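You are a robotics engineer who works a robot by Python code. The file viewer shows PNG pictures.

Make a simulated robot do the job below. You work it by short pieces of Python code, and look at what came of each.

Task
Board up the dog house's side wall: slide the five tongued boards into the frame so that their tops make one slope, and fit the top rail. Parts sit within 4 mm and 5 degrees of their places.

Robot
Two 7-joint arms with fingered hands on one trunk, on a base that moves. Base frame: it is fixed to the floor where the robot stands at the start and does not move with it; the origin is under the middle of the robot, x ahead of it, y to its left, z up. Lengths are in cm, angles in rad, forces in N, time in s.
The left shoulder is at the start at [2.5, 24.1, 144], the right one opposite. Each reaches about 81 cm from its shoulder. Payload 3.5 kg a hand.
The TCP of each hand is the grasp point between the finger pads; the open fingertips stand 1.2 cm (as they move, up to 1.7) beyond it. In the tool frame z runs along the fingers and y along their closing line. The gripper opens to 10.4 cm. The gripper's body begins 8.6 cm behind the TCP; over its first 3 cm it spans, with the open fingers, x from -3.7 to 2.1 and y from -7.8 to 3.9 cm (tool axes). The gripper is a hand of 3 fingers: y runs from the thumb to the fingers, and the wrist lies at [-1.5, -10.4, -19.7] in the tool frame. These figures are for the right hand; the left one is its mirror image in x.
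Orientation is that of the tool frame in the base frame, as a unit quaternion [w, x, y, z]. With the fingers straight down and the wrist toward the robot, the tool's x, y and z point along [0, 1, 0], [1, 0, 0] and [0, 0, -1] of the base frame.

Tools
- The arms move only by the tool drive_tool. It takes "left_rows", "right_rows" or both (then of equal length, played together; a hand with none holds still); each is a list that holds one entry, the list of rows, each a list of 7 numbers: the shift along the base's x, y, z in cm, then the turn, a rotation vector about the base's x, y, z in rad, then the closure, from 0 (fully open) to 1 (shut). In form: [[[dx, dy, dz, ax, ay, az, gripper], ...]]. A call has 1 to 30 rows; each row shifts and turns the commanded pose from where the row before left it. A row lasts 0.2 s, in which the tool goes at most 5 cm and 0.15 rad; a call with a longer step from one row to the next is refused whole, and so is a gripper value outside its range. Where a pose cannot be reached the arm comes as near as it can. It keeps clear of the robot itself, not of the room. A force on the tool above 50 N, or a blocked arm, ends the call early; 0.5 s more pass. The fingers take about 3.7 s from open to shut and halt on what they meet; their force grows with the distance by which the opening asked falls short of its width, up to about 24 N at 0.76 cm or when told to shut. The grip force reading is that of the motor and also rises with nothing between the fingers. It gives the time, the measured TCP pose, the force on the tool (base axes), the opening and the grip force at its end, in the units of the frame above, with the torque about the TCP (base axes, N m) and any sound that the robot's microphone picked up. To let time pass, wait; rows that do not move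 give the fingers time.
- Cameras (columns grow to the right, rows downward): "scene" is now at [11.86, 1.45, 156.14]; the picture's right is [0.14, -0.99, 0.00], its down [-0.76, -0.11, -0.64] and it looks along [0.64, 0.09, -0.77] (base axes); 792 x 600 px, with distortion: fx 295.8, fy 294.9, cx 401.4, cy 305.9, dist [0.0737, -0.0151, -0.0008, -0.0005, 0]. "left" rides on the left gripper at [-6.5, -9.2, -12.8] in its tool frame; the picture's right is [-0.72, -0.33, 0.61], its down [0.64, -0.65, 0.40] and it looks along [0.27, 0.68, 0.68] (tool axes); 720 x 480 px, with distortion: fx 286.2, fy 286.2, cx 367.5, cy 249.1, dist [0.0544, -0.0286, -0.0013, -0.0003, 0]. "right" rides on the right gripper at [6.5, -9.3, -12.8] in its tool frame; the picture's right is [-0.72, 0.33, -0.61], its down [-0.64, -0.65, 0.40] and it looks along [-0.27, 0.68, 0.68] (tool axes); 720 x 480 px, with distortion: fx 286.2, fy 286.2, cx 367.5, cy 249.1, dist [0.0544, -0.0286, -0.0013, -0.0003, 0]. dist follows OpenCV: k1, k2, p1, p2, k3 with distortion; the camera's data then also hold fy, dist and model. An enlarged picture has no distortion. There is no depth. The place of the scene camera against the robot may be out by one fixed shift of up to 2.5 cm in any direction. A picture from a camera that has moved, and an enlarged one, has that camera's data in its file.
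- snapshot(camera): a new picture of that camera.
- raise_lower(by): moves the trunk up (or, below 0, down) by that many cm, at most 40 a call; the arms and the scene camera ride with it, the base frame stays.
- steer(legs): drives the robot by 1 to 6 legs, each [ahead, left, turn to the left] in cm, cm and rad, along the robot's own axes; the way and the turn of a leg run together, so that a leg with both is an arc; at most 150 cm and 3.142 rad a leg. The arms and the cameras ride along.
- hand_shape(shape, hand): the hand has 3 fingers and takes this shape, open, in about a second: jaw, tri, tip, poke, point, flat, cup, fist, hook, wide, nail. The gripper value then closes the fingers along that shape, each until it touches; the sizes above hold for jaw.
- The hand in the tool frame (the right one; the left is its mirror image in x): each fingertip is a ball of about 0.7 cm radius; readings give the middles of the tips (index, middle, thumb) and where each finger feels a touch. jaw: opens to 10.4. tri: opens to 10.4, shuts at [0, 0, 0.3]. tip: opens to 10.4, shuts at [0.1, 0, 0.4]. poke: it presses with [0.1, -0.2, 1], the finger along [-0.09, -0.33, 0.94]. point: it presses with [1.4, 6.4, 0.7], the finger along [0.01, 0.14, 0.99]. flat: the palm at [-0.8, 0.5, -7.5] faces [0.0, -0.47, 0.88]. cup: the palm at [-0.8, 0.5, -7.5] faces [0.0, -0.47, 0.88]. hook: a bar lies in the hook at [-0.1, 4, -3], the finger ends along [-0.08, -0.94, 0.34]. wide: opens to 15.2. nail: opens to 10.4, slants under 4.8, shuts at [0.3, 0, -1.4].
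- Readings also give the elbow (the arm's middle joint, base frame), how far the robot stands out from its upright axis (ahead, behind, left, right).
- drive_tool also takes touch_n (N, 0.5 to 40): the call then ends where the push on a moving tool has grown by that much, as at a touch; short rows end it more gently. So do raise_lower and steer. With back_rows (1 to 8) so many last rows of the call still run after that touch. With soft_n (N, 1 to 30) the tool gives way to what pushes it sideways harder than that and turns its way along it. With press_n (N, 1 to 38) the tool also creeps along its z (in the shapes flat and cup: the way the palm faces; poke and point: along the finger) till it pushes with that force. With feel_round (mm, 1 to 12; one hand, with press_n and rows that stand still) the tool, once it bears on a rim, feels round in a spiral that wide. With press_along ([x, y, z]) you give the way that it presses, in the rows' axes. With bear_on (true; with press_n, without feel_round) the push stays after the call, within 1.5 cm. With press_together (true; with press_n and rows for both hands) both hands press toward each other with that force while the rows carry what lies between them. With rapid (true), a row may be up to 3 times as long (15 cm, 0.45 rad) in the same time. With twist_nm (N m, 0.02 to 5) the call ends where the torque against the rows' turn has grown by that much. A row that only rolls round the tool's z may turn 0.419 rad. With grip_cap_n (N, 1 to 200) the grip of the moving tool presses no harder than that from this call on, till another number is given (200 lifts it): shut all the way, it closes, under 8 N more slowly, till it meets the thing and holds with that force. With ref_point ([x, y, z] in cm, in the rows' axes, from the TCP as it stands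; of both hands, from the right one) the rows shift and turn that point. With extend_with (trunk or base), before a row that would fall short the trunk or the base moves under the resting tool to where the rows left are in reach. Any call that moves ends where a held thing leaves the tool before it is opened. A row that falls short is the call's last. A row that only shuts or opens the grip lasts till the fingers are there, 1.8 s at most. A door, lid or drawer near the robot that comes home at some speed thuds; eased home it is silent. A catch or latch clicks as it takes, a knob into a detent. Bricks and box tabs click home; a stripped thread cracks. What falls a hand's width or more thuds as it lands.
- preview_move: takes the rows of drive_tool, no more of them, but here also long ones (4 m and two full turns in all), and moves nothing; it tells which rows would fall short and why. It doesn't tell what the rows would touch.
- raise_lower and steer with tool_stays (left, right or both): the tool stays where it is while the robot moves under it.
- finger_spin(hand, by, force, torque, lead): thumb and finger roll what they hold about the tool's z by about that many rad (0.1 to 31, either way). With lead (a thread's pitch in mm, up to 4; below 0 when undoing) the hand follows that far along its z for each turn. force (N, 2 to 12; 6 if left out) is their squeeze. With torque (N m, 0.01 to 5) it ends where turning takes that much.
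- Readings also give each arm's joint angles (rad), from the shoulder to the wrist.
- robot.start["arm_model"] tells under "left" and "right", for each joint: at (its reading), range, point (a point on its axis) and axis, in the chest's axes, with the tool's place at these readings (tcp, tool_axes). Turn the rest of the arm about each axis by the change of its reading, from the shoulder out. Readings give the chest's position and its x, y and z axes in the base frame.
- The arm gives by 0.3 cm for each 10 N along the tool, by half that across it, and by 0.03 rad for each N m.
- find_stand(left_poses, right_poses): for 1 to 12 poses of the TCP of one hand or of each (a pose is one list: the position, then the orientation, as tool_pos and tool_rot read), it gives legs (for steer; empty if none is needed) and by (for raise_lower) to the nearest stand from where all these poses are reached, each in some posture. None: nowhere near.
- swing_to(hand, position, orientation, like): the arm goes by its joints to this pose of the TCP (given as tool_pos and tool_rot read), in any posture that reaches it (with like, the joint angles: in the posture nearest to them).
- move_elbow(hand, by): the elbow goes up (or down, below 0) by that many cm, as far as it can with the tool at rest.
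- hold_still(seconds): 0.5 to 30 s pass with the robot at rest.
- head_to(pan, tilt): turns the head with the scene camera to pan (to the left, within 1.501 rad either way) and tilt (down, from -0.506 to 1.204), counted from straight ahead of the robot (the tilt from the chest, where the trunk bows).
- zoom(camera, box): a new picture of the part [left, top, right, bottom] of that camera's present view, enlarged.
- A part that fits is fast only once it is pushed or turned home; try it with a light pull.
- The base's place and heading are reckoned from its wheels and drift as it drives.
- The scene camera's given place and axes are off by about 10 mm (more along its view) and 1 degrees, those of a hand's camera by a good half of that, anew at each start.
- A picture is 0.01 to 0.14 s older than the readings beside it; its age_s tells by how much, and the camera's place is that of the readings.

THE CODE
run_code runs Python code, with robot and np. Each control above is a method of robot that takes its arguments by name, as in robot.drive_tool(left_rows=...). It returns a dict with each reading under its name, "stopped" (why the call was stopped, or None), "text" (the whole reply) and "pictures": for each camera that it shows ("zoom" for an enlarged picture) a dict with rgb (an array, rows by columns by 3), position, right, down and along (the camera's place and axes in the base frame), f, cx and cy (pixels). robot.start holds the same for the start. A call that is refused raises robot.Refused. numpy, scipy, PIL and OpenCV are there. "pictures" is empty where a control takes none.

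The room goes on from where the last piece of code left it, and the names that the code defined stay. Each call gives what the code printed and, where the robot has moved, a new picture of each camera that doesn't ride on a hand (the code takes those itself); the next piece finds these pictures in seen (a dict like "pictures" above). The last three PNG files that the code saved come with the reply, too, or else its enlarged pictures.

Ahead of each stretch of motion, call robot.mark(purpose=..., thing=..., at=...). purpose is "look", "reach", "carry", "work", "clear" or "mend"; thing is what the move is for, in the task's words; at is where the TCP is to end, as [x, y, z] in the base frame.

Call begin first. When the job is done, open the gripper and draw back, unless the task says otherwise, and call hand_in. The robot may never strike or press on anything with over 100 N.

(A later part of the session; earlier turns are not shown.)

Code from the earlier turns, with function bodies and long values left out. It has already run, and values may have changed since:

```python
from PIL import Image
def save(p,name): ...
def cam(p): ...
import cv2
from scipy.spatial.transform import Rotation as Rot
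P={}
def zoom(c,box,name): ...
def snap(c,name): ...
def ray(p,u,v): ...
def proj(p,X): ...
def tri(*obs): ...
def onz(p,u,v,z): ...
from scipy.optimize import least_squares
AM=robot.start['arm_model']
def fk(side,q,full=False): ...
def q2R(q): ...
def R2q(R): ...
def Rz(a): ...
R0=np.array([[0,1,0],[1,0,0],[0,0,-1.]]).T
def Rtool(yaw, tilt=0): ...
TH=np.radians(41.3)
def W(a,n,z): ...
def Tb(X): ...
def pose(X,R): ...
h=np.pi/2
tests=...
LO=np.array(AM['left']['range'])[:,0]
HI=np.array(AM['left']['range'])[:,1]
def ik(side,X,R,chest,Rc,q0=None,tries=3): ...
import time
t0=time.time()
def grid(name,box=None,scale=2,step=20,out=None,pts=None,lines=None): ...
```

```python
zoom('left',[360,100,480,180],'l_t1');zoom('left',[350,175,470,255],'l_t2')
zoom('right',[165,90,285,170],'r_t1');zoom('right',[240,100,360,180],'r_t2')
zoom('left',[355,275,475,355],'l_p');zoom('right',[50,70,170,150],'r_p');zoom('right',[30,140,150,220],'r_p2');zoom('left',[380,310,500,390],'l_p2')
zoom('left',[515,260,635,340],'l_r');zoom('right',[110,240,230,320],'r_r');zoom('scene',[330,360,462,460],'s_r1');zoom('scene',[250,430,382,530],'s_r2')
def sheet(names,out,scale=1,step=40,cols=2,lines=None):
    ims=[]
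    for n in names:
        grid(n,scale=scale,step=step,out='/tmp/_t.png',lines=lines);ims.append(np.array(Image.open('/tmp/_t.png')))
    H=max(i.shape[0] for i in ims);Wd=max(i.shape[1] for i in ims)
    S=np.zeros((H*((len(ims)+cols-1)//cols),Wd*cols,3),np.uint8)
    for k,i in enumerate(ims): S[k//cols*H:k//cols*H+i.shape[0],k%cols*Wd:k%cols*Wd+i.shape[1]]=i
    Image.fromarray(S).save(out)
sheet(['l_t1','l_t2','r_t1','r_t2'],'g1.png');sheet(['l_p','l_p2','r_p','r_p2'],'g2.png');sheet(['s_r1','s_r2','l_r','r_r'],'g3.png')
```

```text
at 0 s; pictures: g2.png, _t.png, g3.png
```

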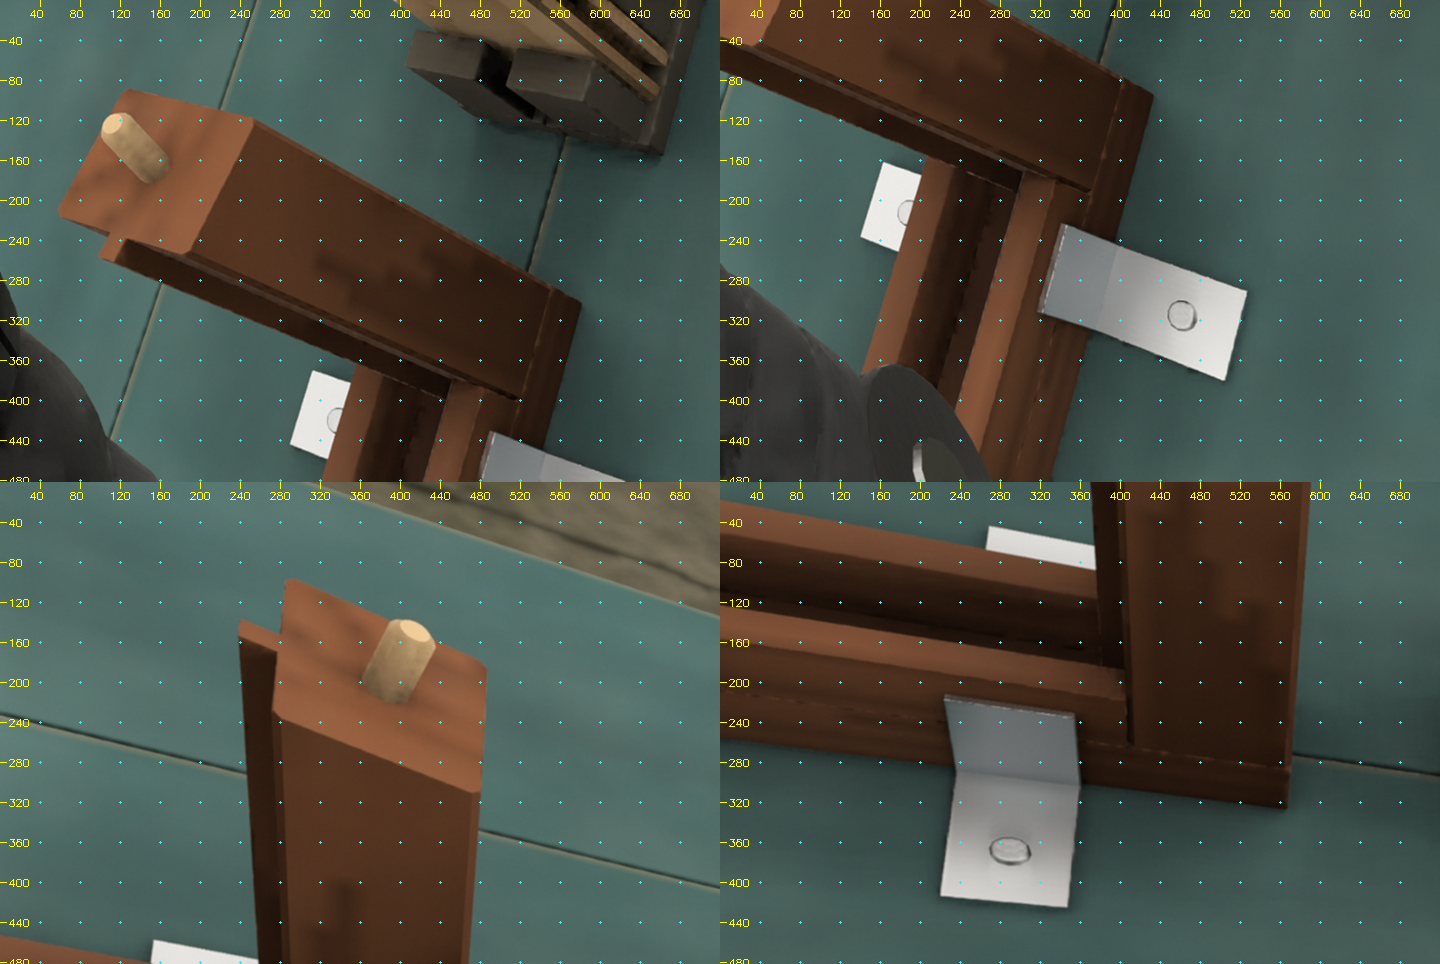

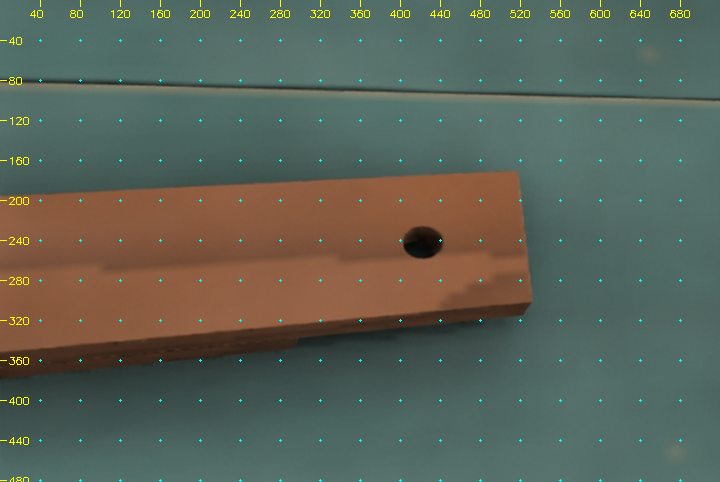

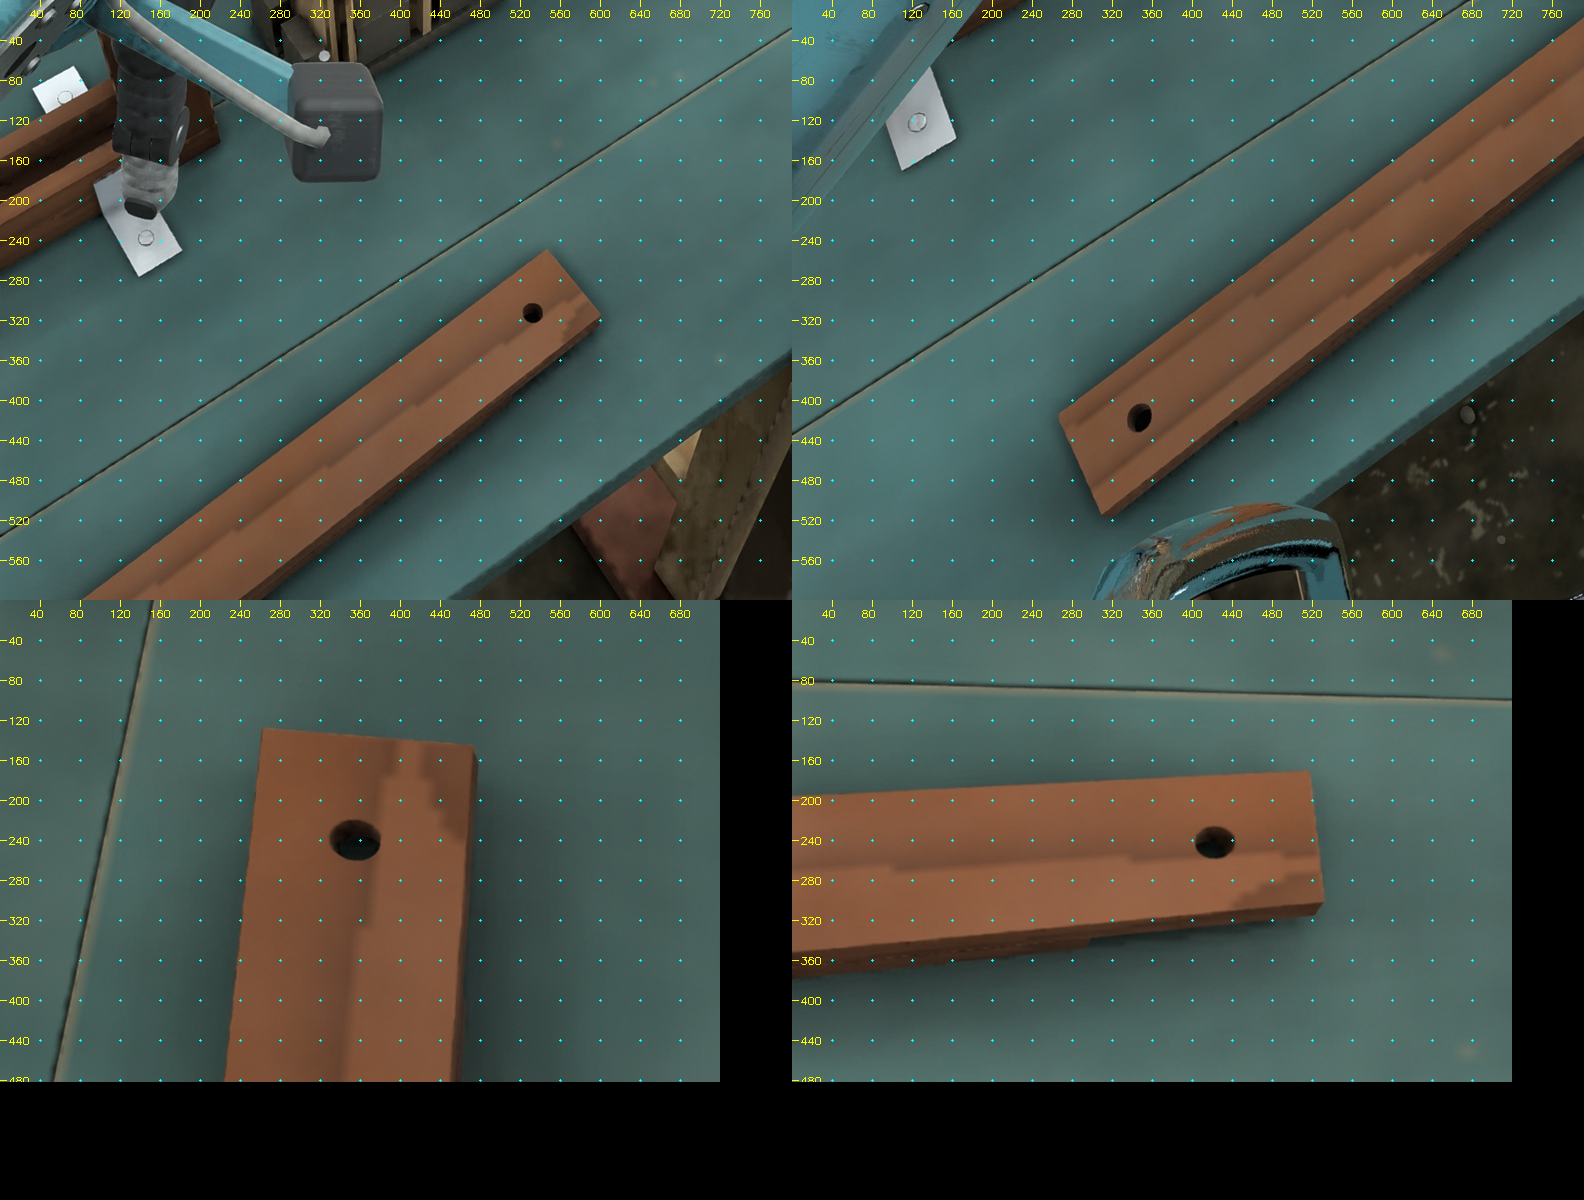

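View /workdir/runs/start0/g1.png

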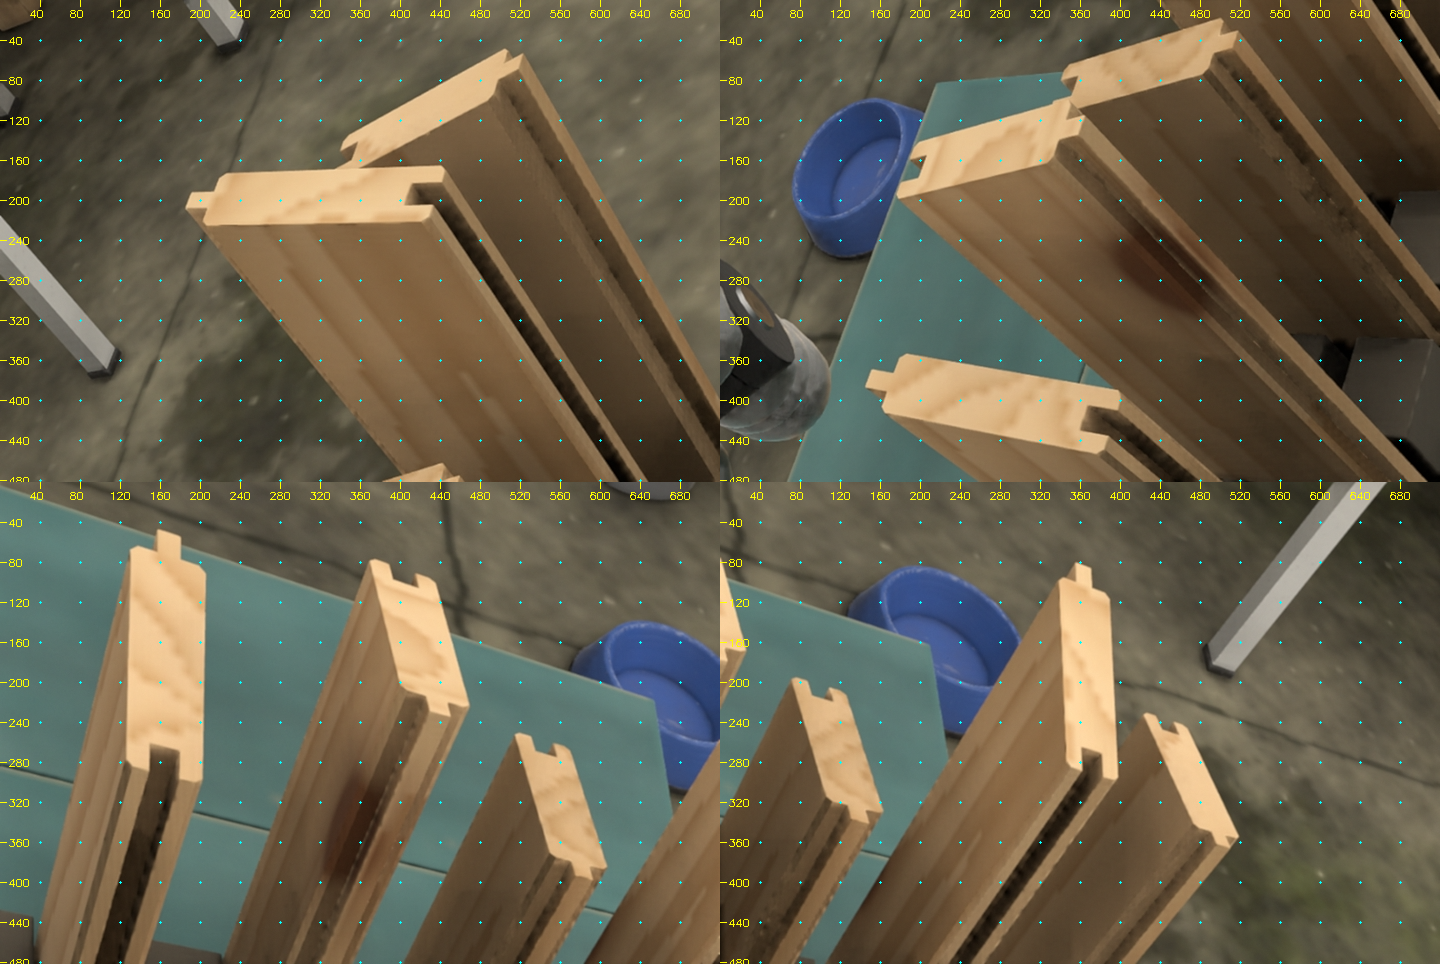

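```python
def grid_img(name,**k):
    grid(name,out='/tmp/_t.bmp',**k);return np.array(Image.open('/tmp/_t.bmp'))
def sheet(names,out,scale=1,step=40,cols=2,lines=None):
    ims=[grid_img(n,scale=scale,step=step,lines=lines) for n in names]
    H=max(i.shape[0] for i in ims);Wd=max(i.shape[1] for i in ims)
    S=np.zeros((H*((len(ims)+cols-1)//cols),Wd*cols,3),np.uint8)
    for k,i in enumerate(ims): S[k//cols*H:k//cols*H+i.shape[0],k%cols*Wd:k%cols*Wd+i.shape[1]]=i
    Image.fromarray(S).save(out)
EPOCH=0
def zoom(c,box,name):
    p=robot.zoom(camera=c,box=[int(round(b)) for b in box])['pictures']['zoom'];p['cam']=c;p['ep']=EPOCH; P[name]=p; return p
def snap(c,name):
    p=robot.snapshot(camera=c)['pictures'][c];p['cam']=c;p['ep']=EPOCH; P[name]=p; return p
for n,p in P.items(): p['cam']={'s':'scene','l':'left','r':'right'}[n[0]];p['ep']=0
sift=cv2.SIFT_create(3000,contrastThreshold=0.015)
FE={}
def feats(c,name,n=3):
    Wd,H=(792,600) if c=='scene' else (720,480)
    xs=[];ds=[]
    for i in range(n):
        for j in range(n):
            p=zoom(c,[i*Wd/n,j*H/n,(i+1)*Wd/n,(j+1)*H/n],'%s_%d%d'%(name,i,j))
            k,d=sift.detectAndCompute(cv2.cvtColor(p['rgb'],cv2.COLOR_RGB2GRAY),None)
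            if d is None: continue
            uv=np.array([a.pt for a in k]);xs.append((uv-[p['cx'],p['cy']])/p['f']);ds.append(np.sqrt(d/d.sum(1,keepdims=True)))
    FE[name]=dict(x=np.vstack(xs),d=np.vstack(ds).astype(np.float32),p={k:v for k,v in p.items() if k!='rgb'})
def camR(p):
    U,_,Vt=np.linalg.svd(np.stack([p['right'],p['down'],p['along']],1));return U@Vt
def match(a,b,thr=0.0015):
    A,B=FE[a],FE[b]
    ms=cv2.BFMatcher().knnMatch(A['d'],B['d'],k=2)
    g=[m for m,n in ms if m.distance<0.8*n.distance]
    xa=A['x'][[m.queryIdx for m in g]];xb=B['x'][[m.trainIdx for m in g]]
    da=np.c_[xa,np.ones(len(xa))]@camR(A['p']).T;db=np.c_[xb,np.ones(len(xb))]@camR(B['p']).T
    da/=np.linalg.norm(da,axis=1)[:,None];db/=np.linalg.norm(db,axis=1)[:,None]
    t=B['p']['position']-A['p']['position'];nn=np.cross(t,da);nn/=np.linalg.norm(nn,axis=1)[:,None]
    ok=(np.abs((nn*db).sum(1))<0.08)&(np.linalg.norm(xa-xb,axis=1)>0.004);xa,xb=xa[ok],xb[ok]
    if len(xa)<12: return xa[:0],xb[:0]
    E,m=cv2.findEssentialMat(xa,xb,np.eye(3),cv2.RANSAC,0.9999,thr);m=m.ravel()>0
    return xa[m],xb[m]
t0=time.time()
feats('scene','S0');feats('left','L0');feats('right','R0')
MT={}
for a,b in [('S0','L0'),('S0','R0'),('L0','R0')]:
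    MT[a,b]=match(a,b);print(a,b,len(MT[a,b][0]))
print(time.time()-t0)
```

```text
S0 L0 843
S0 R0 800
L0 R0 353
28.448212385177612
at 0 s; pictures: 061_zoom.png, 062_zoom.png, 063_zoom.png
```

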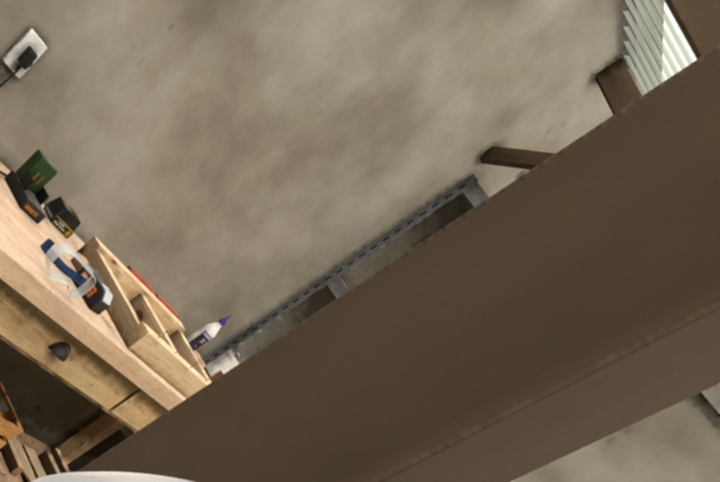

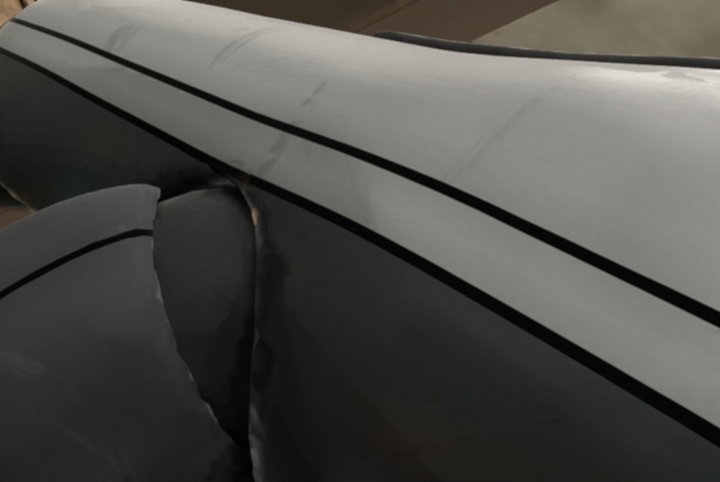

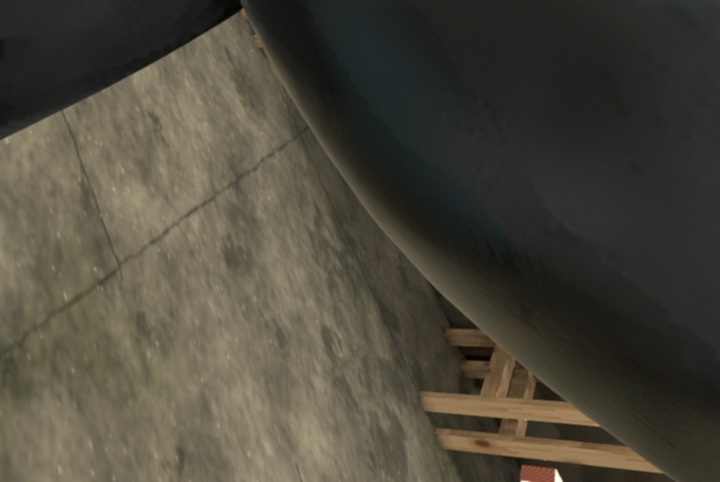

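```python
PR={};V={}
def par(k,m,s): PR[k]=(m,s);V.setdefault(k,m)
for c,(st,sr) in dict(scene=(1.3,0.015),left=(0.45,0.008),right=(0.45,0.008)).items():
    for i in range(3): par(f'{c}_t{i}',0,st);par(f'{c}_r{i}',0,sr)
for k,m,s in [('zf',0,0.3),('zt',74,5),('sl',0.23,0.1),('w',5.3,1),('tl',0.6,0.03),('gd',0.65,0.03),('fx',39,5),('fy',30,5),('fth',TH,0.1),('g',13.4,3),('pw',3.5,1),('pd',3.5,1),('H',24,5),('dh',1.6,1),('da',15.2,3),('zr',74.6,5),
 ('rx',31,5),('ry',12,5),('rth',TH+.06,0.1),('rz',76,5),('rL',18,3),('rw',3.5,1),('rh',16,3)]: par(k,m,s)
SG={1:1,2:-1,3:-1,4:1,5:-1}
for i in range(1,6):
    X=W(20+5*i,49,96)
    par(f'b{i}x',X[0],5);par(f'b{i}y',X[1],5);par(f'b{i}z',X[2],5);par(f'b{i}th',0,0.01)
def rodr(v): return cv2.Rodrigues(np.array(v,float))[0]
def basecorr(v,ep):
    if ep==0: return np.eye(3),np.zeros(3)
    return Rz(v[f'e{ep}th']),np.array([v[f'e{ep}x'],v[f'e{ep}y'],0])
def campose(v,p):
    c=p['cam']
    if '_R' not in p: p['_R']=camR(p)
    R=p['_R'];o=p['position']+R@np.array([v[f'{c}_t{i}'] for i in range(3)]);R=R@rodr([v[f'{c}_r{i}'] for i in range(3)])
    if p.get('vw'):
        w=p['vw'];o=o+np.array([v[f'{w}_t{i}'] for i in range(3)]);R=rodr([v[f'{w}_r{i}'] for i in range(3)])@R
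    B,t=basecorr(v,p['ep'])
    return B@o+t,B@R
def F(v,a,n,z):
    t=v['fth'];return np.array([v['fx']+a*np.sin(t)+n*np.cos(t),v['fy']-a*np.cos(t)+n*np.sin(t),v['zt']+z])
def Finv(X,v=None):
    v=v or V;t=v['fth'];x,y=X[0]-v['fx'],X[1]-v['fy'];return np.array([x*np.sin(t)-y*np.cos(t),x*np.cos(t)+y*np.sin(t),X[2]-v['zt']])
def Ftop(v,a,n): return F(v,a,n,v['H']-v['sl']*a)
def Bd(v,i,u,t=0,bot=False):
    th=v['fth']+v[f'b{i}th'];d=SG[i]*np.array([np.cos(th),np.sin(th),0]);e=np.array([-d[1],d[0],0])
    X=np.array([v[f'b{i}x'],v[f'b{i}y'],v[f'b{i}z']+v['sl']*u])+u*d+t*e
    if bot: X[2]=v['zr']
    return X
def Rl(v,a,n,z=0):
    t=v['rth'];return np.array([v['rx']+a*np.sin(t)+n*np.cos(t),v['ry']-a*np.cos(t)+n*np.sin(t),v['rz']+z])
M={}
for i in range(1,6):
    M[f'T{i}']=lambda v,i=i:Bd(v,i,v['w']/2+v['tl'])
    M[f'G{i}']=lambda v,i=i:Bd(v,i,-v['w']/2+v['gd'])
    M[f'Tb{i}']=lambda v,i=i:Bd(v,i,v['w']/2+v['tl'],0,True)
    M[f'Gb{i}']=lambda v,i=i:Bd(v,i,-v['w']/2,0,True)
for s,S in ((1,'R'),(-1,'L')):
    for o,O in ((0,'i'),(1,'o')):
        for n,N in ((1,'f'),(-1,'n')):
            M[S+O+N]=lambda v,s=s,o=o,n=n:Ftop(v,s*(v['g']+o*v['pw']),n*v['pd']/2)
    M[S+'d']=lambda v,s=s:F(v,s*v['da']+v['dh']*v['sl']/np.hypot(1,v['sl']),0,v['H']-v['sl']*s*v['da']+v['dh']/np.hypot(1,v['sl']))
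    M[S+'base']=lambda v,s=s:F(v,s*(v['g']+v['pw']),-v['pd']/2,0)
    M['rail'+S+'f']=lambda v,s=s:Rl(v,s*v['rL'],v['rw']/2);M['rail'+S+'n']=lambda v,s=s:Rl(v,s*v['rL'],-v['rw']/2);M['rail'+S+'h']=lambda v,s=s:Rl(v,s*v['rh'],0)
M['Rt']=lambda v:Ftop(v,v['g']-v['tl'],0);M['Lg']=lambda v:Ftop(v,-v['g']-v['gd'],0)
def freept(k,X,dz=None):
    par(k+'x',X[0],20);par(k+'y',X[1],20)
    if dz is None: par(k+'z',X[2],20);M[k]=lambda v:np.array([v[k+'x'],v[k+'y'],v[k+'z']])
    else: M[k]=lambda v:np.array([v[k+'x'],v[k+'y'],v['zt']+dz])
for k in ('k1','k2','k3','k4'): freept(k,[44,19,74],0.15)
freept('tc',[87,13,74],0)
OB=[]
def ob(n,s=1.0,**k):
    for a,(u,v) in k.items(): OB.append((n,a,u,v,s))
ob('s_b',0.6,G1=(202.7,379),T2=(304.9,282.4),G2=(238.9,219.9),T3=(396.3,290.4),G3=(329.7,231.2),T4=(411.8,80.6),G4=(481.3,174.7),T5=(573.1,159.5),G5=(499.5,107.3))
ob('s_b',1.5,Tb2=(307.5,537.5),Tb3=(385.5,492),Tb5=(533,405),Gb4=(460,447.5),tc=(300,84))
ob('l_t1',1.5,T4=(189,200.5),G4=(410,194),T5=(519,61),G5=(356,150))
ob('l_t2',1.5,T1=(148,378),G1=(365,418),T2=(361,124),G2=(203,164),T3=(516,38),G3=(361,85),tc=(216,83))
ob('r_t1',1.5,T1=(169,51),G1=(164,265),T2=(440,233),G2=(404,102),T3=(583,395),G3=(546,273),tc=(654,218))
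ob('r_t2',1.5,T4=(363,83),G4=(371,268),T5=(506,365),G5=(450,249))
ob('l_p',2,Rif=(58,213),Rof=(127,88),Ron=(254,119),Rin=(188,254),Rt=(107.5,259.5),Rd=(114,124),Rbase=(582,303))
ob('r_p',2,Rif=(286,96),Rof=(487,181),Ron=(479,311),Rin=(272,229),Rt=(238,147),Rd=(416,149))
ob('l_p2',1.5,k1=(527,292),k2=(505,380),k3=(163,162),k4=(141,236))
ob('r_p2',1.5,k1=(347,425),k2=(220,413),k4=(269,44),Rbase=(567,327))
ob('s_r1',1.2,k1=(182,250),k2=(139,276),k3=(73,66),k4=(32,88),Rbase=(220,142),railRf=(547,249),railRn=(601,315),railRh=(532.5,313))
ob('s_L',1.5,Lof=(83,177),Lif=(201,138),Lin=(224,232),Lon=(104,276),Ld=(131,178),Lg=(187.5,191))
ob('l_r',1.5,railRf=(262,128),railRn=(473,145),railRh=(355,240));ob('r_r',1.5,railRf=(518,171),railRn=(532,302),railRh=(423,242.5))
ob('s_r2',1.2,railLf=(266,415),railLn=(310,516),railLh=(347.5,417.5))
FL={}
def pairrays(v,a,b):
    xa,xb=MT[a,b];oa,Ra=campose(v,FE[a]['p']);ob_,Rb=campose(v,FE[b]['p'])
    da=np.c_[xa,np.ones(len(xa))]@Ra.T;db=np.c_[xb,np.ones(len(xb))]@Rb.T
    return oa,da/np.linalg.norm(da,axis=1)[:,None],ob_,db/np.linalg.norm(db,axis=1)[:,None]
def pairpts(v,a,b):
    oa,da,ob_,db=pairrays(v,a,b);c=(da*db).sum(1);t=ob_-oa
    s=(da@t-c*(db@t))/(1-c*c);return oa+da*s[:,None]
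def projv(v,p,X,cp=None):
    o,R=cp or campose(v,p);c=(np.atleast_2d(X)-o)@R
    return c[:,:2]/c[:,2:]*p['f']+[p['cx'],p['cy']]
EXTRA=[]
def resid(v):
    r=[];cp={}
    for n,a,u,vv,s in OB:
        if n not in cp: cp[n]=campose(v,P[n])
        r.append((projv(v,P[n],M[a](v),cp[n])[0]-[u,vv])/s)
    for (a,b) in MT:
        if len(MT[a,b][0])==0: continue
        oa,da,ob_,db=pairrays(v,a,b);t=ob_-oa;t=t/np.linalg.norm(t)
        na=np.cross(t,da);nb=np.cross(t,db)
        r.append((na*db).sum(1)/np.sqrt((na**2).sum(1)+(nb**2).sum(1))/0.001)
        if (a,b) in FL:
            m=FL[a,b];X=oa+da[m]*((v['zf']-oa[2])/da[m,2])[:,None];d=X-ob_;d/=np.linalg.norm(d,axis=1)[:,None]
            e=np.cross(nb[m],db[m]);e/=np.linalg.norm(e,axis=1)[:,None]
            r.append((e*d).sum(1)/0.002)
    for f in EXTRA: r.append(f(v))
    return np.concatenate(r)
SD={}
def solve(keys=None,quiet=False):
    keys=keys or list(PR);m=np.array([PR[k][0] for k in keys]);s=np.array([PR[k][1] for k in keys])
    def fun(x):
        v=dict(V);v.update(zip(keys,m+s*x));r=resid(v)
        r=np.sign(r)*np.sqrt(4*np.log1p(r*r/4));return np.r_[r,x]
    so=least_squares(fun,(np.array([V[k] for k in keys])-m)/s,method='lm',max_nfev=30*len(keys))
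    V.update(zip(keys,m+s*so.x));SD.update(zip(keys,s*np.sqrt(np.diag(np.linalg.inv(so.jac.T@so.jac)))))
    if not quiet: print('cost',so.cost,len(so.fun))
def show(keys=None): print(', '.join('%s %.3f(%.3f)'%(k,V[k],SD.get(k,0)) for k in (keys or PR)))
def worst(th=2.5):
    for n,a,u,vv,s in OB:
        e=projv(V,P[n],M[a](V))[0]-[u,vv]
        if np.linalg.norm(e)/s>th: print(n,a,e)
t0=time.time();solve();show();worst();print(time.time()-t0)
for k in MT:
    X=pairpts(V,*k);print(k,np.histogram(X[:,2],[-50,-8,-4,-2,-1,0,1,2,4,8,20,70,78,200])[0])
```

```text
cost 125.0165871925136 2227
scene_t0 -0.713(0.321), scene_r0 0.006(0.003), scene_t1 0.070(0.357), scene_r1 0.001(0.004), scene_t2 0.242(0.709), scene_r2 0.009(0.004), left_t0 -0.398(0.308), left_r0 -0.002(0.004), left_t1 -0.238(0.313), left_r1 0.004(0.003), left_t2 -0.510(0.328), left_r2 -0.012(0.004), right_t0 -0.280(0.322), right_r0 -0.005(0.004), right_t1 0.367(0.318), right_r1 -0.007(0.003), right_t2 0.453(0.309), right_r2 0.007(0.004), zf 0.000(0.300), zt 74.616(1.056), sl 0.248(0.003), w 5.358(0.109), tl 0.599(0.022), gd 0.651(0.025), fx 39.795(0.443), fy 31.885(0.678), fth 0.715(0.006), g 13.675(0.270), pw 3.207(0.067), pd 3.731(0.083), H 21.332(0.432), dh 1.799(0.058), da 15.319(0.305), zr 75.603(1.051), rx 31.104(0.348), ry 13.289(0.390), rth 0.780(0.005), rz 76.508(1.022), rL 18.337(0.362), rw 3.840(0.081), rh 15.937(0.315), b1x 55.073(0.657), b1y 14.032(0.424), b1z 93.428(0.712), b1th 0.001(0.005), b2x 58.668(0.708), b2y 10.771(0.392), b2z 96.172(0.662), b2th -0.000(0.005), b3x 61.823(0.764), b3y 7.138(0.375), b3z 92.080(0.736), b3th -0.001(0.006), b4x 64.531(0.818), b4y 3.109(0.368), b4z 97.541(0.638), b4th 0.001(0.005), b5x 68.158(0.877), b5y -0.131(0.380), b5z 94.809(0.688), b5th 0.000(0.006), k1x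 43.778(0.481), k1y 18.545(0.467), k2x 42.292(0.463), k2y 20.255(0.490), k3x 52.455(0.624), k3y 26.119(0.593), k4x 50.971(0.602), k4y 27.807(0.619), tcx 88.626(1.283), tcy 13.585(0.512)
l_t2 G3 [-6.19   0.123]
s_L Ld [ 7.275 -2.048]
4.367292881011963
('S0', 'L0') [  0   1   0   0   0  42   8   5 656  13  73   8  36]
('S0', 'R0') [  0   1   6   3  15  70  49  29 543   9  24  12  39]
('L0', 'R0') [  0   0   1   0   2   9   7   9 233  14  30  13  35]
at 0 s; pictures: none, as the robot has not moved
```

```python
par('daR',15.3,2);par('daL',15.3,2);PR.pop('da')
for s,S in ((1,'R'),(-1,'L')):
    M[S+'d']=lambda v,s=s,S=S:F(v,s*v['da'+S]+v['dh']*v['sl']/np.hypot(1,v['sl']),0,v['H']-v['sl']*s*v['da'+S]+v['dh']/np.hypot(1,v['sl']))
OB[:]=[o for o in OB if o[:2]!=('l_t2','G3')]
solve();show(['daL','daR','dh','rh','zt','g','pw'])
X=np.vstack([pairpts(V,'S0','L0'),pairpts(V,'S0','R0')]);X=X[X[:,2]<10]
im=np.zeros((700,700,3),np.uint8)
for x,y,z_ in X:
    c=cv2.applyColorMap(np.uint8([[np.clip((z_+2)/10*255,0,255)]]),cv2.COLORMAP_JET)[0,0][::-1]
    cv2.circle(im,(int(350-y*1.5),int(650-x*1.5)),3,tuple(int(a) for a in c),-1)
Image.fromarray(im).save('g1.png')
print(np.histogram(X[:,2],np.arange(-2,8.1,0.5)))
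def cray(p,u,v):
    if isinstance(p,str): p=P[p]
    o,d=ray(p,u,v);o2,R2=campose(V,p);return o2,R2@p['_R'].T@d
def conz(p,u,v,z):
    o,d=cray(p,u,v);return o+d*(z-o[2])/d[2]
_proj=proj
def proj(p,X):
    if isinstance(p,str): p=P[p]
    o,R=campose(V,p);q=dict(p);q.update(position=o,right=R[:,0],down=R[:,1],along=R[:,2]);return _proj(q,X)
print('table edge',[Tb(conz(*a,V['zt'])) for a in [('s_r1',450,597),('s_r1',790,348),('s_r2',500,500),('l0',666,165),('r0',303,312),('r0',0,347)]])
zoom('scene',[420,0,792,500],'s_pil');zoom('right',[160,150,500,400],'r_pil');zoom('left',[600,0,720,480],'l_pil')
sheet(['s_pil','r_pil','l_pil','r0'],'g2.png')
```

```text
cost 116.34140919547792 2226
daL 15.483(0.302), daR 15.260(0.300), dh 1.816(0.055), rh 15.907(0.309), zt 74.708(1.039), g 13.645(0.266), pw 3.202(0.066)
(array([  1,   2,   1,   5,  19,  65,  70,  22,   4,   4,   8,   9,  24,
        86, 418, 512, 129,  27,   9,   4]), array([-2. , -1.5, -1. , -0.5,  0. ,  0.5,  1. ,  1.5,  2. ,  2.5,  3. ,
        3.5,  4. ,  4.5,  5. ,  5.5,  6. ,  6.5,  7. ,  7.5,  8. ]))
table edge [array([17.137, 25.848, 74.708]), array([35.683, 25.837, 74.708]), array([-1.889, 26.105, 74.708]), array([47.711, 25.805, 74.708]), array([47.542, 26.15 , 74.708]), array([ 8.364, 25.964, 74.708])]
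at 0 s; pictures: g1.png, g2.png
```

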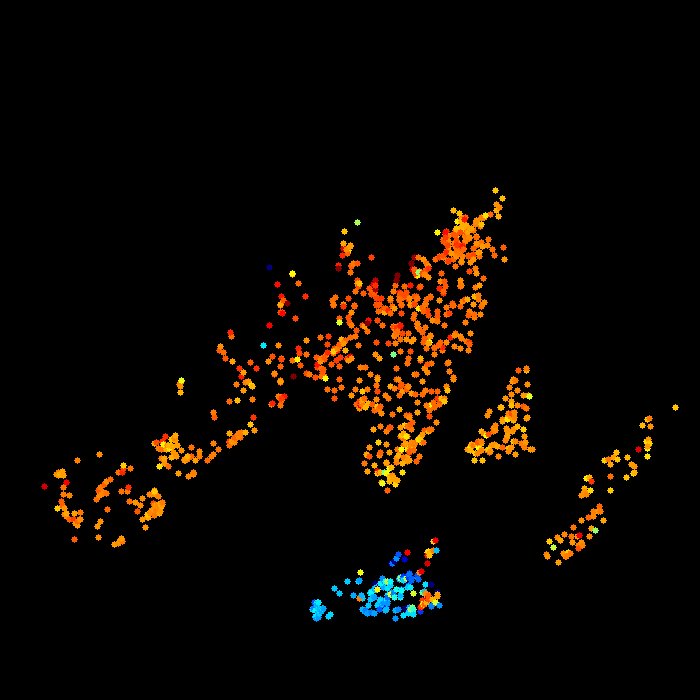

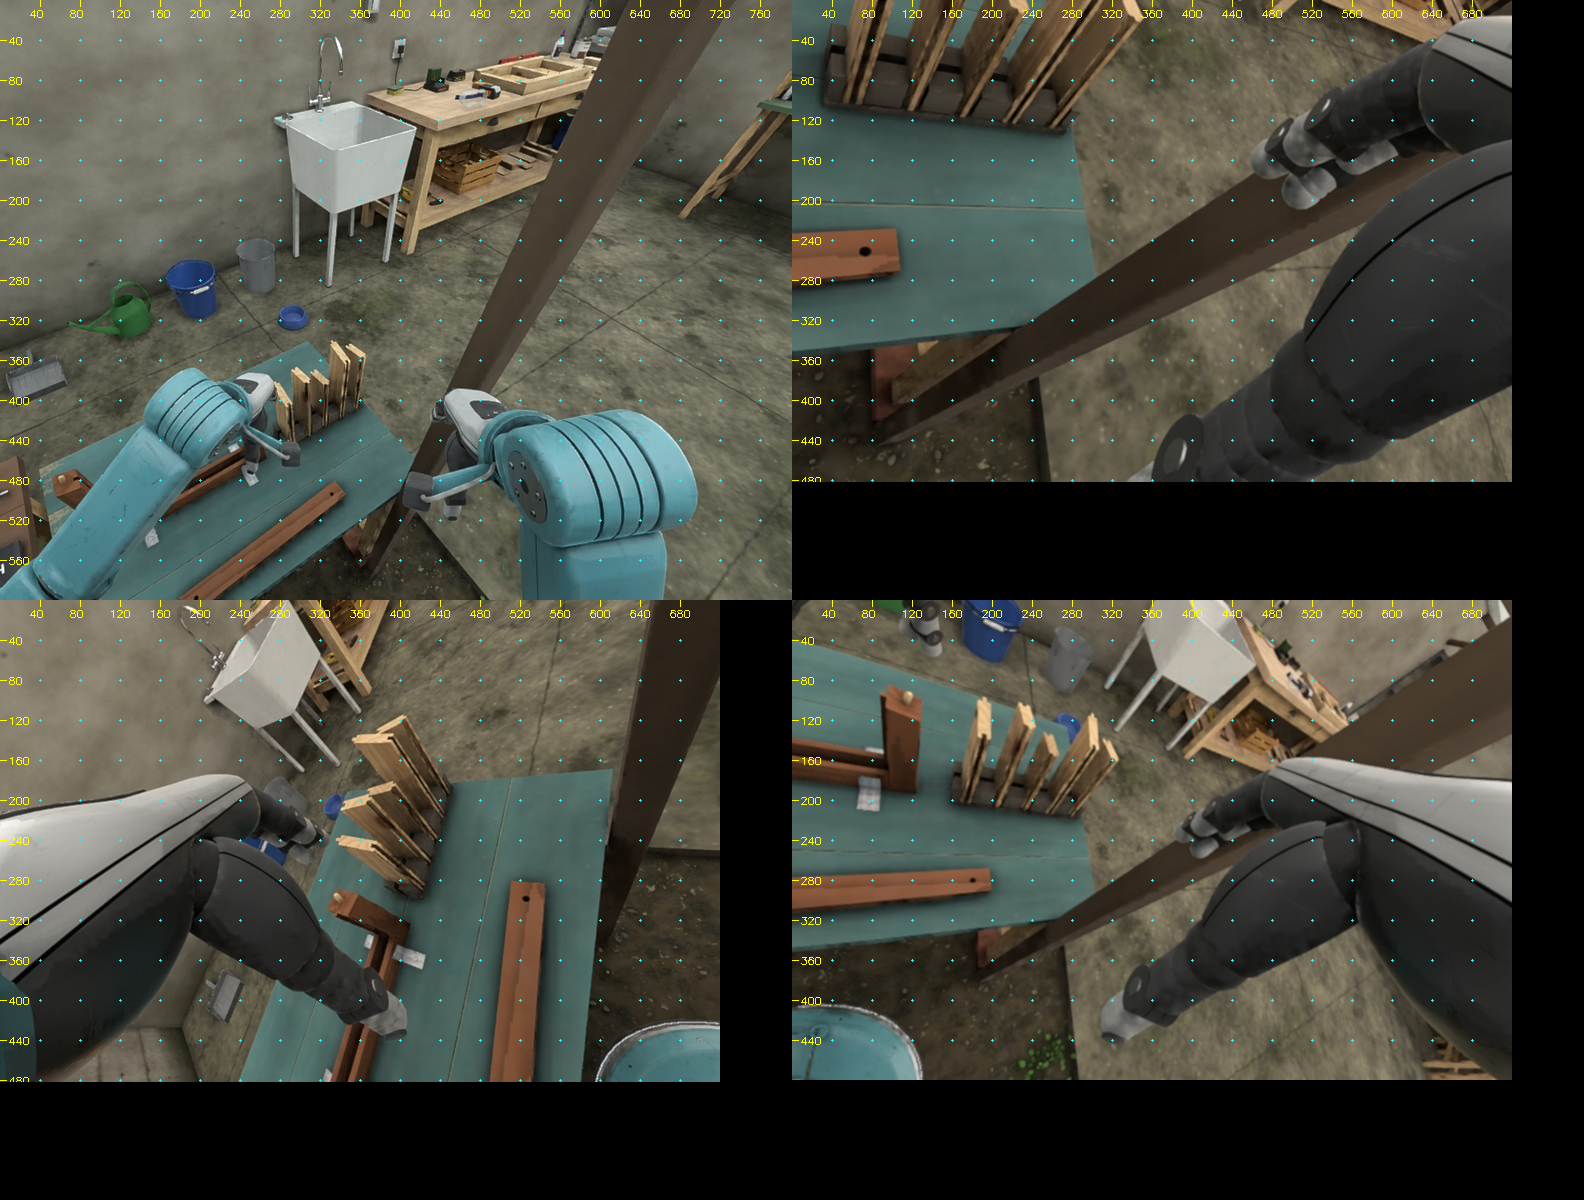

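```python
def bear(p,u,v):
    o,d=cray(p,u,v);return o[:2],d[:2]/np.linalg.norm(d[:2])
def isect(A,B):
    s=np.linalg.solve(np.c_[A[1],-B[1]],B[0]-A[0]);return A[0]+s[0]*A[1]
sl_,sr_=bear('s_pil',642,0),bear('s_pil',747,0);rl_,rr_=bear('r_pil',300,279),bear('r_pil',400,310);ll_,lr_=bear('l_pil',628,160),bear('l_pil',680,172)
print(isect(sl_,rl_),isect(sr_,rr_),isect(ll_,rl_),isect(lr_,rr_))
print('base rim',[conz('r0',u,v,25) for u,v in [(20,405),(90,420),(130,475)]],[conz('l0',u,v,25) for u,v in [(650,478),(680,440),(718,428)]])
print('table foot',conz('r_pil',82,420,0),Tb(conz('r_pil',82,420,0)))
TH=V['fth']
slot={4:-10.9,2:-5.45,5:0,1:5.45,3:10.9}
def keyposes():
    K=[]
    for i in (4,2,5,1,3):
        B=Bd(V,i,0)-[0,0,2.2];Rr=Rtool(TH-h);Rf=Rtool(TH if SG[i]>0 else TH-2*h)
        S=Ftop(V,slot[i],0)-[0,0,2.2]
        K+=[(f'b{i} pick',B,Rr),(f'b{i} up',B+[0,0,8],Rr),(f'b{i} over',S+[0,0,6 if i!=3 else 20],Rf),(f'b{i} in',S,Rf)]
    K+=[('rail',Rl(V,0,0,-0.5),Rtool(V['rth'])),('railup',Rl(V,0,0,25),Rtool(V['rth'])),('rail over',Ftop(V,0,0)+[0,0,5],Rtool(TH,0.245))]
    K+=[('pressL',Ftop(V,-13,0),Rtool(TH,0.245)),('pressR',Ftop(V,13,0),Rtool(TH,0.245))]
    return K
print(Tb(Rtool(TH,0.245)[:,2]))
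K=keyposes()
for (da_,dn_,hd,dz) in [(0,0,-0.25,-5),(0,0,-0.35,-5),(6,0,-0.2,0),(6,0,-0.2,-8),(10,-1,0,-8),(12,-1,0,-5),(15,-1,0,0),(15,-1,0,-5),(12,-1,-0.15,0),(18,-1,0.2,-5),(22,-1,0.3,-5)]:
    b=W(da_,dn_,0);ch=np.array([0.55+b[0],b[1],144+dz]);Rc=Rz(hd);out=[]
    for k,X,R in K:
        q,e,m=ik('left',X,R,ch,Rc,tries=2);out.append((round(m-e,2),k))
    print(da_,dn_,hd,dz,[(float(a),b) for a,b in sorted(out)[:5]])
```

```text
[33.397 -7.881] [ 46.326 -19.818] [ 44.04  -12.096] [ 43.096 -17.564]
base rim [array([19.14 , 12.667, 25.   ]), array([22.577, -0.58 , 25.   ]), array([ 17.006, -15.737,  25.   ])] [array([20.118, 10.709, 25.   ]), array([23.322,  1.156, 25.   ]), array([22.086, -5.93 , 25.   ])]
table foot [ 45.108 -11.753   0.   ] [38.601 26.131  0.   ]
[-0.243  0.    -0.97 ]
0 0 -0.25 -5 [(-2.93, 'b5 pick'), (-0.25, 'b5 up'), (0.07, 'b4 over'), (0.16, 'railup'), (0.18, 'pressL')]
0 0 -0.35 -5 [(-1.02, 'b5 pick'), (0.04, 'b4 over'), (0.1, 'railup'), (0.14, 'pressL'), (0.21, 'b4 in')]
6 0 -0.2 0 [(-2.22, 'b5 pick'), (0.17, 'railup'), (0.24, 'b4 over'), (0.34, 'pressL'), (0.37, 'rail over')]
6 0 -0.2 -8 [(-1.35, 'railup'), (0.03, 'b4 over'), (0.1, 'pressL'), (0.17, 'rail over'), (0.18, 'b4 in')]
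10 -1 0 -8 [(-1.06, 'railup'), (-0.79, 'b5 pick'), (0.16, 'b4 over'), (0.23, 'pressL'), (0.28, 'rail over')]
12 -1 0 -5 [(-0.74, 'b5 pick'), (-0.35, 'railup'), (0.24, 'b4 over'), (0.31, 'pressL'), (0.31, 'rail over')]
15 -1 0 0 [(-1.25, 'b5 pick'), (0.08, 'railup'), (0.36, 'b3 in'), (0.38, 'b5 in'), (0.39, 'b2 in')]
15 -1 0 -5 [(-1.93, 'railup'), (0.27, 'b4 over'), (0.29, 'rail over'), (0.33, 'pressL'), (0.35, 'b1 over')]
12 -1 -0.15 0 [(-0.15, 'b5 pick'), (0.07, 'railup'), (0.32, 'b4 over'), (0.36, 'rail over'), (0.4, 'pressL')]
18 -1 0.2 -5 [(-1.19, 'b5 pick'), (-0.84, 'railup'), (0.27, 'b3 in'), (0.33, 'b2 in'), (0.35, 'b3 over')]
22 -1 0.3 -5 [(-1.15, 'railup'), (-1.03, 'b5 pick'), (-0.61, 'b3 in'), (0.25, 'b5 in'), (0.31, 'b2 in')]
at 0 s; pictures: none, as the robot has not moved
```

```python
K=[k for k in K if k[0]!='railup']+[('railup',F(V,4,-10,28),Rtool(TH,0.2))]
for (da_,dn_,hd,dz) in [(14,-0.5,-0.15,0),(15,-0.5,-0.2,0),(16,-0.5,-0.15,0),(13,-0.5,-0.25,0),(18,-0.5,-0.1,0)]:
    b=W(da_,dn_,0);ch=np.array([0.55+b[0],b[1],144+dz]);Rc=Rz(hd);out=[]
    for k,X,R in K:
        q,e,m=ik('left',X,R,ch,Rc,tries=2);out.append((round(m-e,2),k))
    print(da_,dn_,hd,dz,[(float(a),b) for a,b in sorted(out)[:6]])
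robot.mark(purpose='look',thing='the ground where the base will drive',at=[38.6,13.8,108.2])
S=robot.head_to(pan=-1.25,tilt=1.0);print(S['text'])
```

```text
14 -0.5 -0.15 0 [(0.08, 'railup'), (0.33, 'b4 over'), (0.33, 'rail over'), (0.41, 'b1 over'), (0.41, 'pressL'), (0.42, 'b2 in')]
15 -0.5 -0.2 0 [(0.05, 'railup'), (0.3, 'rail over'), (0.33, 'b4 in'), (0.33, 'b4 over'), (0.38, 'b1 over'), (0.4, 'b2 in')]
16 -0.5 -0.15 0 [(0.06, 'railup'), (0.32, 'rail over'), (0.36, 'b4 over'), (0.39, 'b1 over'), (0.4, 'b2 in'), (0.43, 'b3 over')]
13 -0.5 -0.25 0 [(0.05, 'railup'), (0.28, 'b4 in'), (0.28, 'b4 over'), (0.29, 'rail over'), (0.37, 'b1 over'), (0.38, 'pressL')]
18 -0.5 -0.1 0 [(0.06, 'railup'), (0.33, 'rail over'), (0.4, 'b4 over'), (0.41, 'b1 over'), (0.41, 'b2 in'), (0.41, 'b3 over')]
time_s: 1.9
left_tool_pos: [38.61, 13.76, 108.22]
left_tool_rot: [-0.001, 0.707, 0.707, 0.001]
left_wrist_force: [0.0, -0.5, -0.4]
left_ft_torque: [-0.05, 0.02, 0.04]
left_gripper_width: 10.38
left_grasp_force: 0.0
left_shape: jaw
left_fingertips: [[-0.55, 5.74, 0.25], [1.1, 5.9, 0.44], [-0.06, -5.9, 0.13]]
left_joint angles: [0.14, 0.269, -0.525, 2.197, -0.052, -1.62, 0.579]
left_elbow: [8.52, 30.76, 114.93]
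right_tool_pos: [33.03, -10.39, 116.31]
right_tool_rot: [0.0, 0.707, 0.707, 0.0]
right_wrist_force: [-0.1, -0.2, 0.1]
right_ft_torque: [-0.04, 0.01, 0.0]
right_gripper_width: 10.37
right_grasp_force: 0.0
right_shape: jaw
right_fingertips: [[0.6, 5.72, 0.27], [-1.01, 5.9, 0.31], [0.04, -5.94, 0.2]]
right_joint angles: [0.099, -0.056, -0.539, 2.463, -0.347, -1.969, 0.307]
right_elbow: [7.55, -20.99, 114.25]
trunk travel left (down, up): [-53.4, 22.0]
robot x, y, heading: [0.13, 0.16, 0.0]
stands out: [46.2, 24.0, 37.3, 29.9]
chest position: [0.55, -0.09, 144.01]
chest axes: [[0.9999, 0.0, -0.0148], [0.0, 1.0, 0.0], [0.0148, 0.0, 0.9999]]
head pan, tilt: [-1.248, 1.002]
at 2 s; pictures: scene
```

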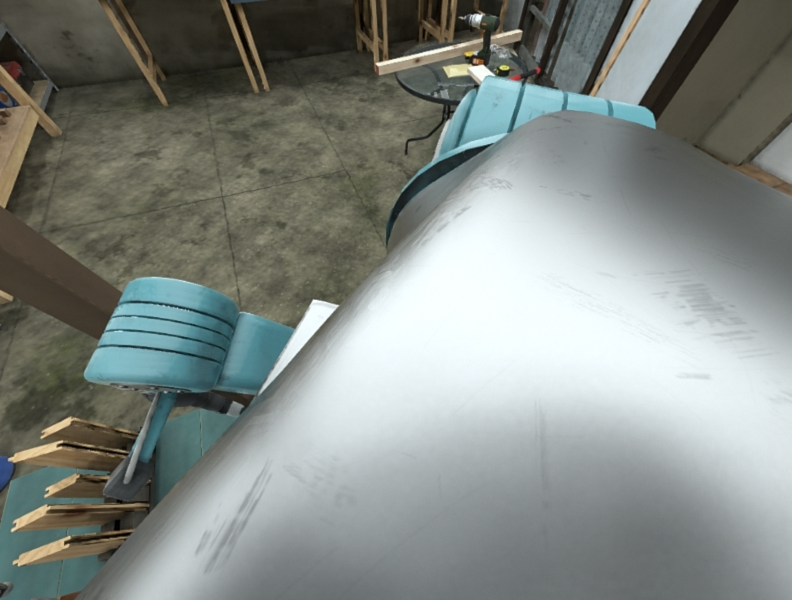

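```python
from scipy.interpolate import PchipInterpolator
def cur(side='left'): return np.array(S[side+'_tool_pos'],float),q2R(S[side+'_tool_rot'])
GR={'left':0.0,'right':0.0}
def gw(w): return float(np.clip(1-w/10.4,0,1))
def mkrows(wps,side='left',n=None,vmax=3.5,wmax=0.12,start=None,g0=None,ease=True):
    """wps: list of (X,R,grip); None keeps the former. Smooth path through them."""
    X,R=start or cur(side);g=GR[side] if g0 is None else g0
    Xs=[X];Rs=[R];gs=[g]
    for w in wps:
        Xs.append(Xs[-1] if w[0] is None else np.array(w[0],float));Rs.append(Rs[-1] if w[1] is None else w[1]);gs.append(gs[-1] if w[2] is None else w[2])
    rv=[Rot.from_matrix(r@R.T).as_rotvec() for r in Rs]
    Y=np.c_[np.array(Xs),np.array(rv),gs]
    d=[max(np.linalg.norm(Xs[i+1]-Xs[i])/vmax,Rot.from_matrix(Rs[i+1]@Rs[i].T).magnitude()/wmax,0.3) for i in range(len(wps))]
    T=np.r_[0,np.cumsum(d)];f=PchipInterpolator(T,Y)
    N=n or min(30,int(np.ceil(T[-1]*(1.2 if ease else 1)))+(1 if ease else 0))
    while True:
        w_=np.minimum(1,np.minimum(np.arange(N)+1,N-np.arange(N))/3.0) if ease else np.ones(N)
        y=f(np.r_[0,np.cumsum(w_)]/w_.sum()*T[-1]);rows=[]
        for i in range(N):
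            dr=(Rot.from_rotvec(y[i+1,3:6])*Rot.from_rotvec(y[i,3:6]).inv()).as_rotvec()
            rows.append([float(a) for a in np.r_[y[i+1,:3]-y[i,:3],dr,np.clip(y[i+1,6],0,1)]])
        A=np.array(rows)
        if np.linalg.norm(A[:,:3],axis=1).max()<4.95 and np.linalg.norm(A[:,3:6],axis=1).max()<0.148: return rows
        N+=1
        assert N<=30,'too long'
def st(side='left'):
    X,R=cur(side);B,t=basecorr(V,EPOCH)
    print('t',S['time_s'],'stop',S['stopped'],'| pos',X,'F',Finv(B@X+t),'yaw %.3f'%np.arctan2(R[1,1],R[0,1]),'z',R[:,2],'| f',S[side+'_wrist_force'],'tq',S[side+'_ft_torque'],'w',S[side+'_gripper_width'],'gf',S[side+'_grasp_force'],'q',S[side+'_joint angles'])
    for k in S:
        if k not in robot.start: print('   ',k,S[k])
def drive(rows,side='left',**k):
    global S
    S=robot.drive_tool(**{side+'_rows':[rows]},**k);GR[side]=rows[-1][6];st(side)
def prev(rows,side='left'): print(len(rows),'rows:',robot.preview_move(**{side+'_rows':[rows]})['text'])
tb=W(15,-0.7,0);hd=-0.15
pre=Bd(V,4,0)+W(-3,0,10.5)
XL=Rz(-hd)@(pre-tb);print(tb,XL)
rl=mkrows([(XL,Rtool(TH-h-hd),gw(4.2))],n=14)
rr=mkrows([([29,-14,110],Rtool(0.3),0.2),([31,-27,102],Rtool(1.1),0.6)],'right',n=14)
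print(len(rl),len(rr));print(robot.preview_move(left_rows=[rl],right_rows=[rr])['text'])
```

```text
[  9.308 -11.783   0.   ] [ 50.034  24.901 108.092]
14 14
right hand would fall short: row 3, 4 (row 3: joint 4 at its end (1 is at the shoulder); short by 2.5 cm and 0.087 rad; another posture of the arm reaches the last pose; with extend_with the robot looks for a place from which the rows are in reach)
left fingertips at the last pose, as now bent (base frame): [[54.0, 20.7, 107.7], [55.2, 21.9, 107.6], [45.5, 28.7, 107.8]]
right fingertips at the last pose, as now bent (base frame): [[33.1, -21.6, 101.7], [34.7, -22.3, 101.6], [28.4, -32.3, 101.8]]
at 2 s; pictures: scene
```

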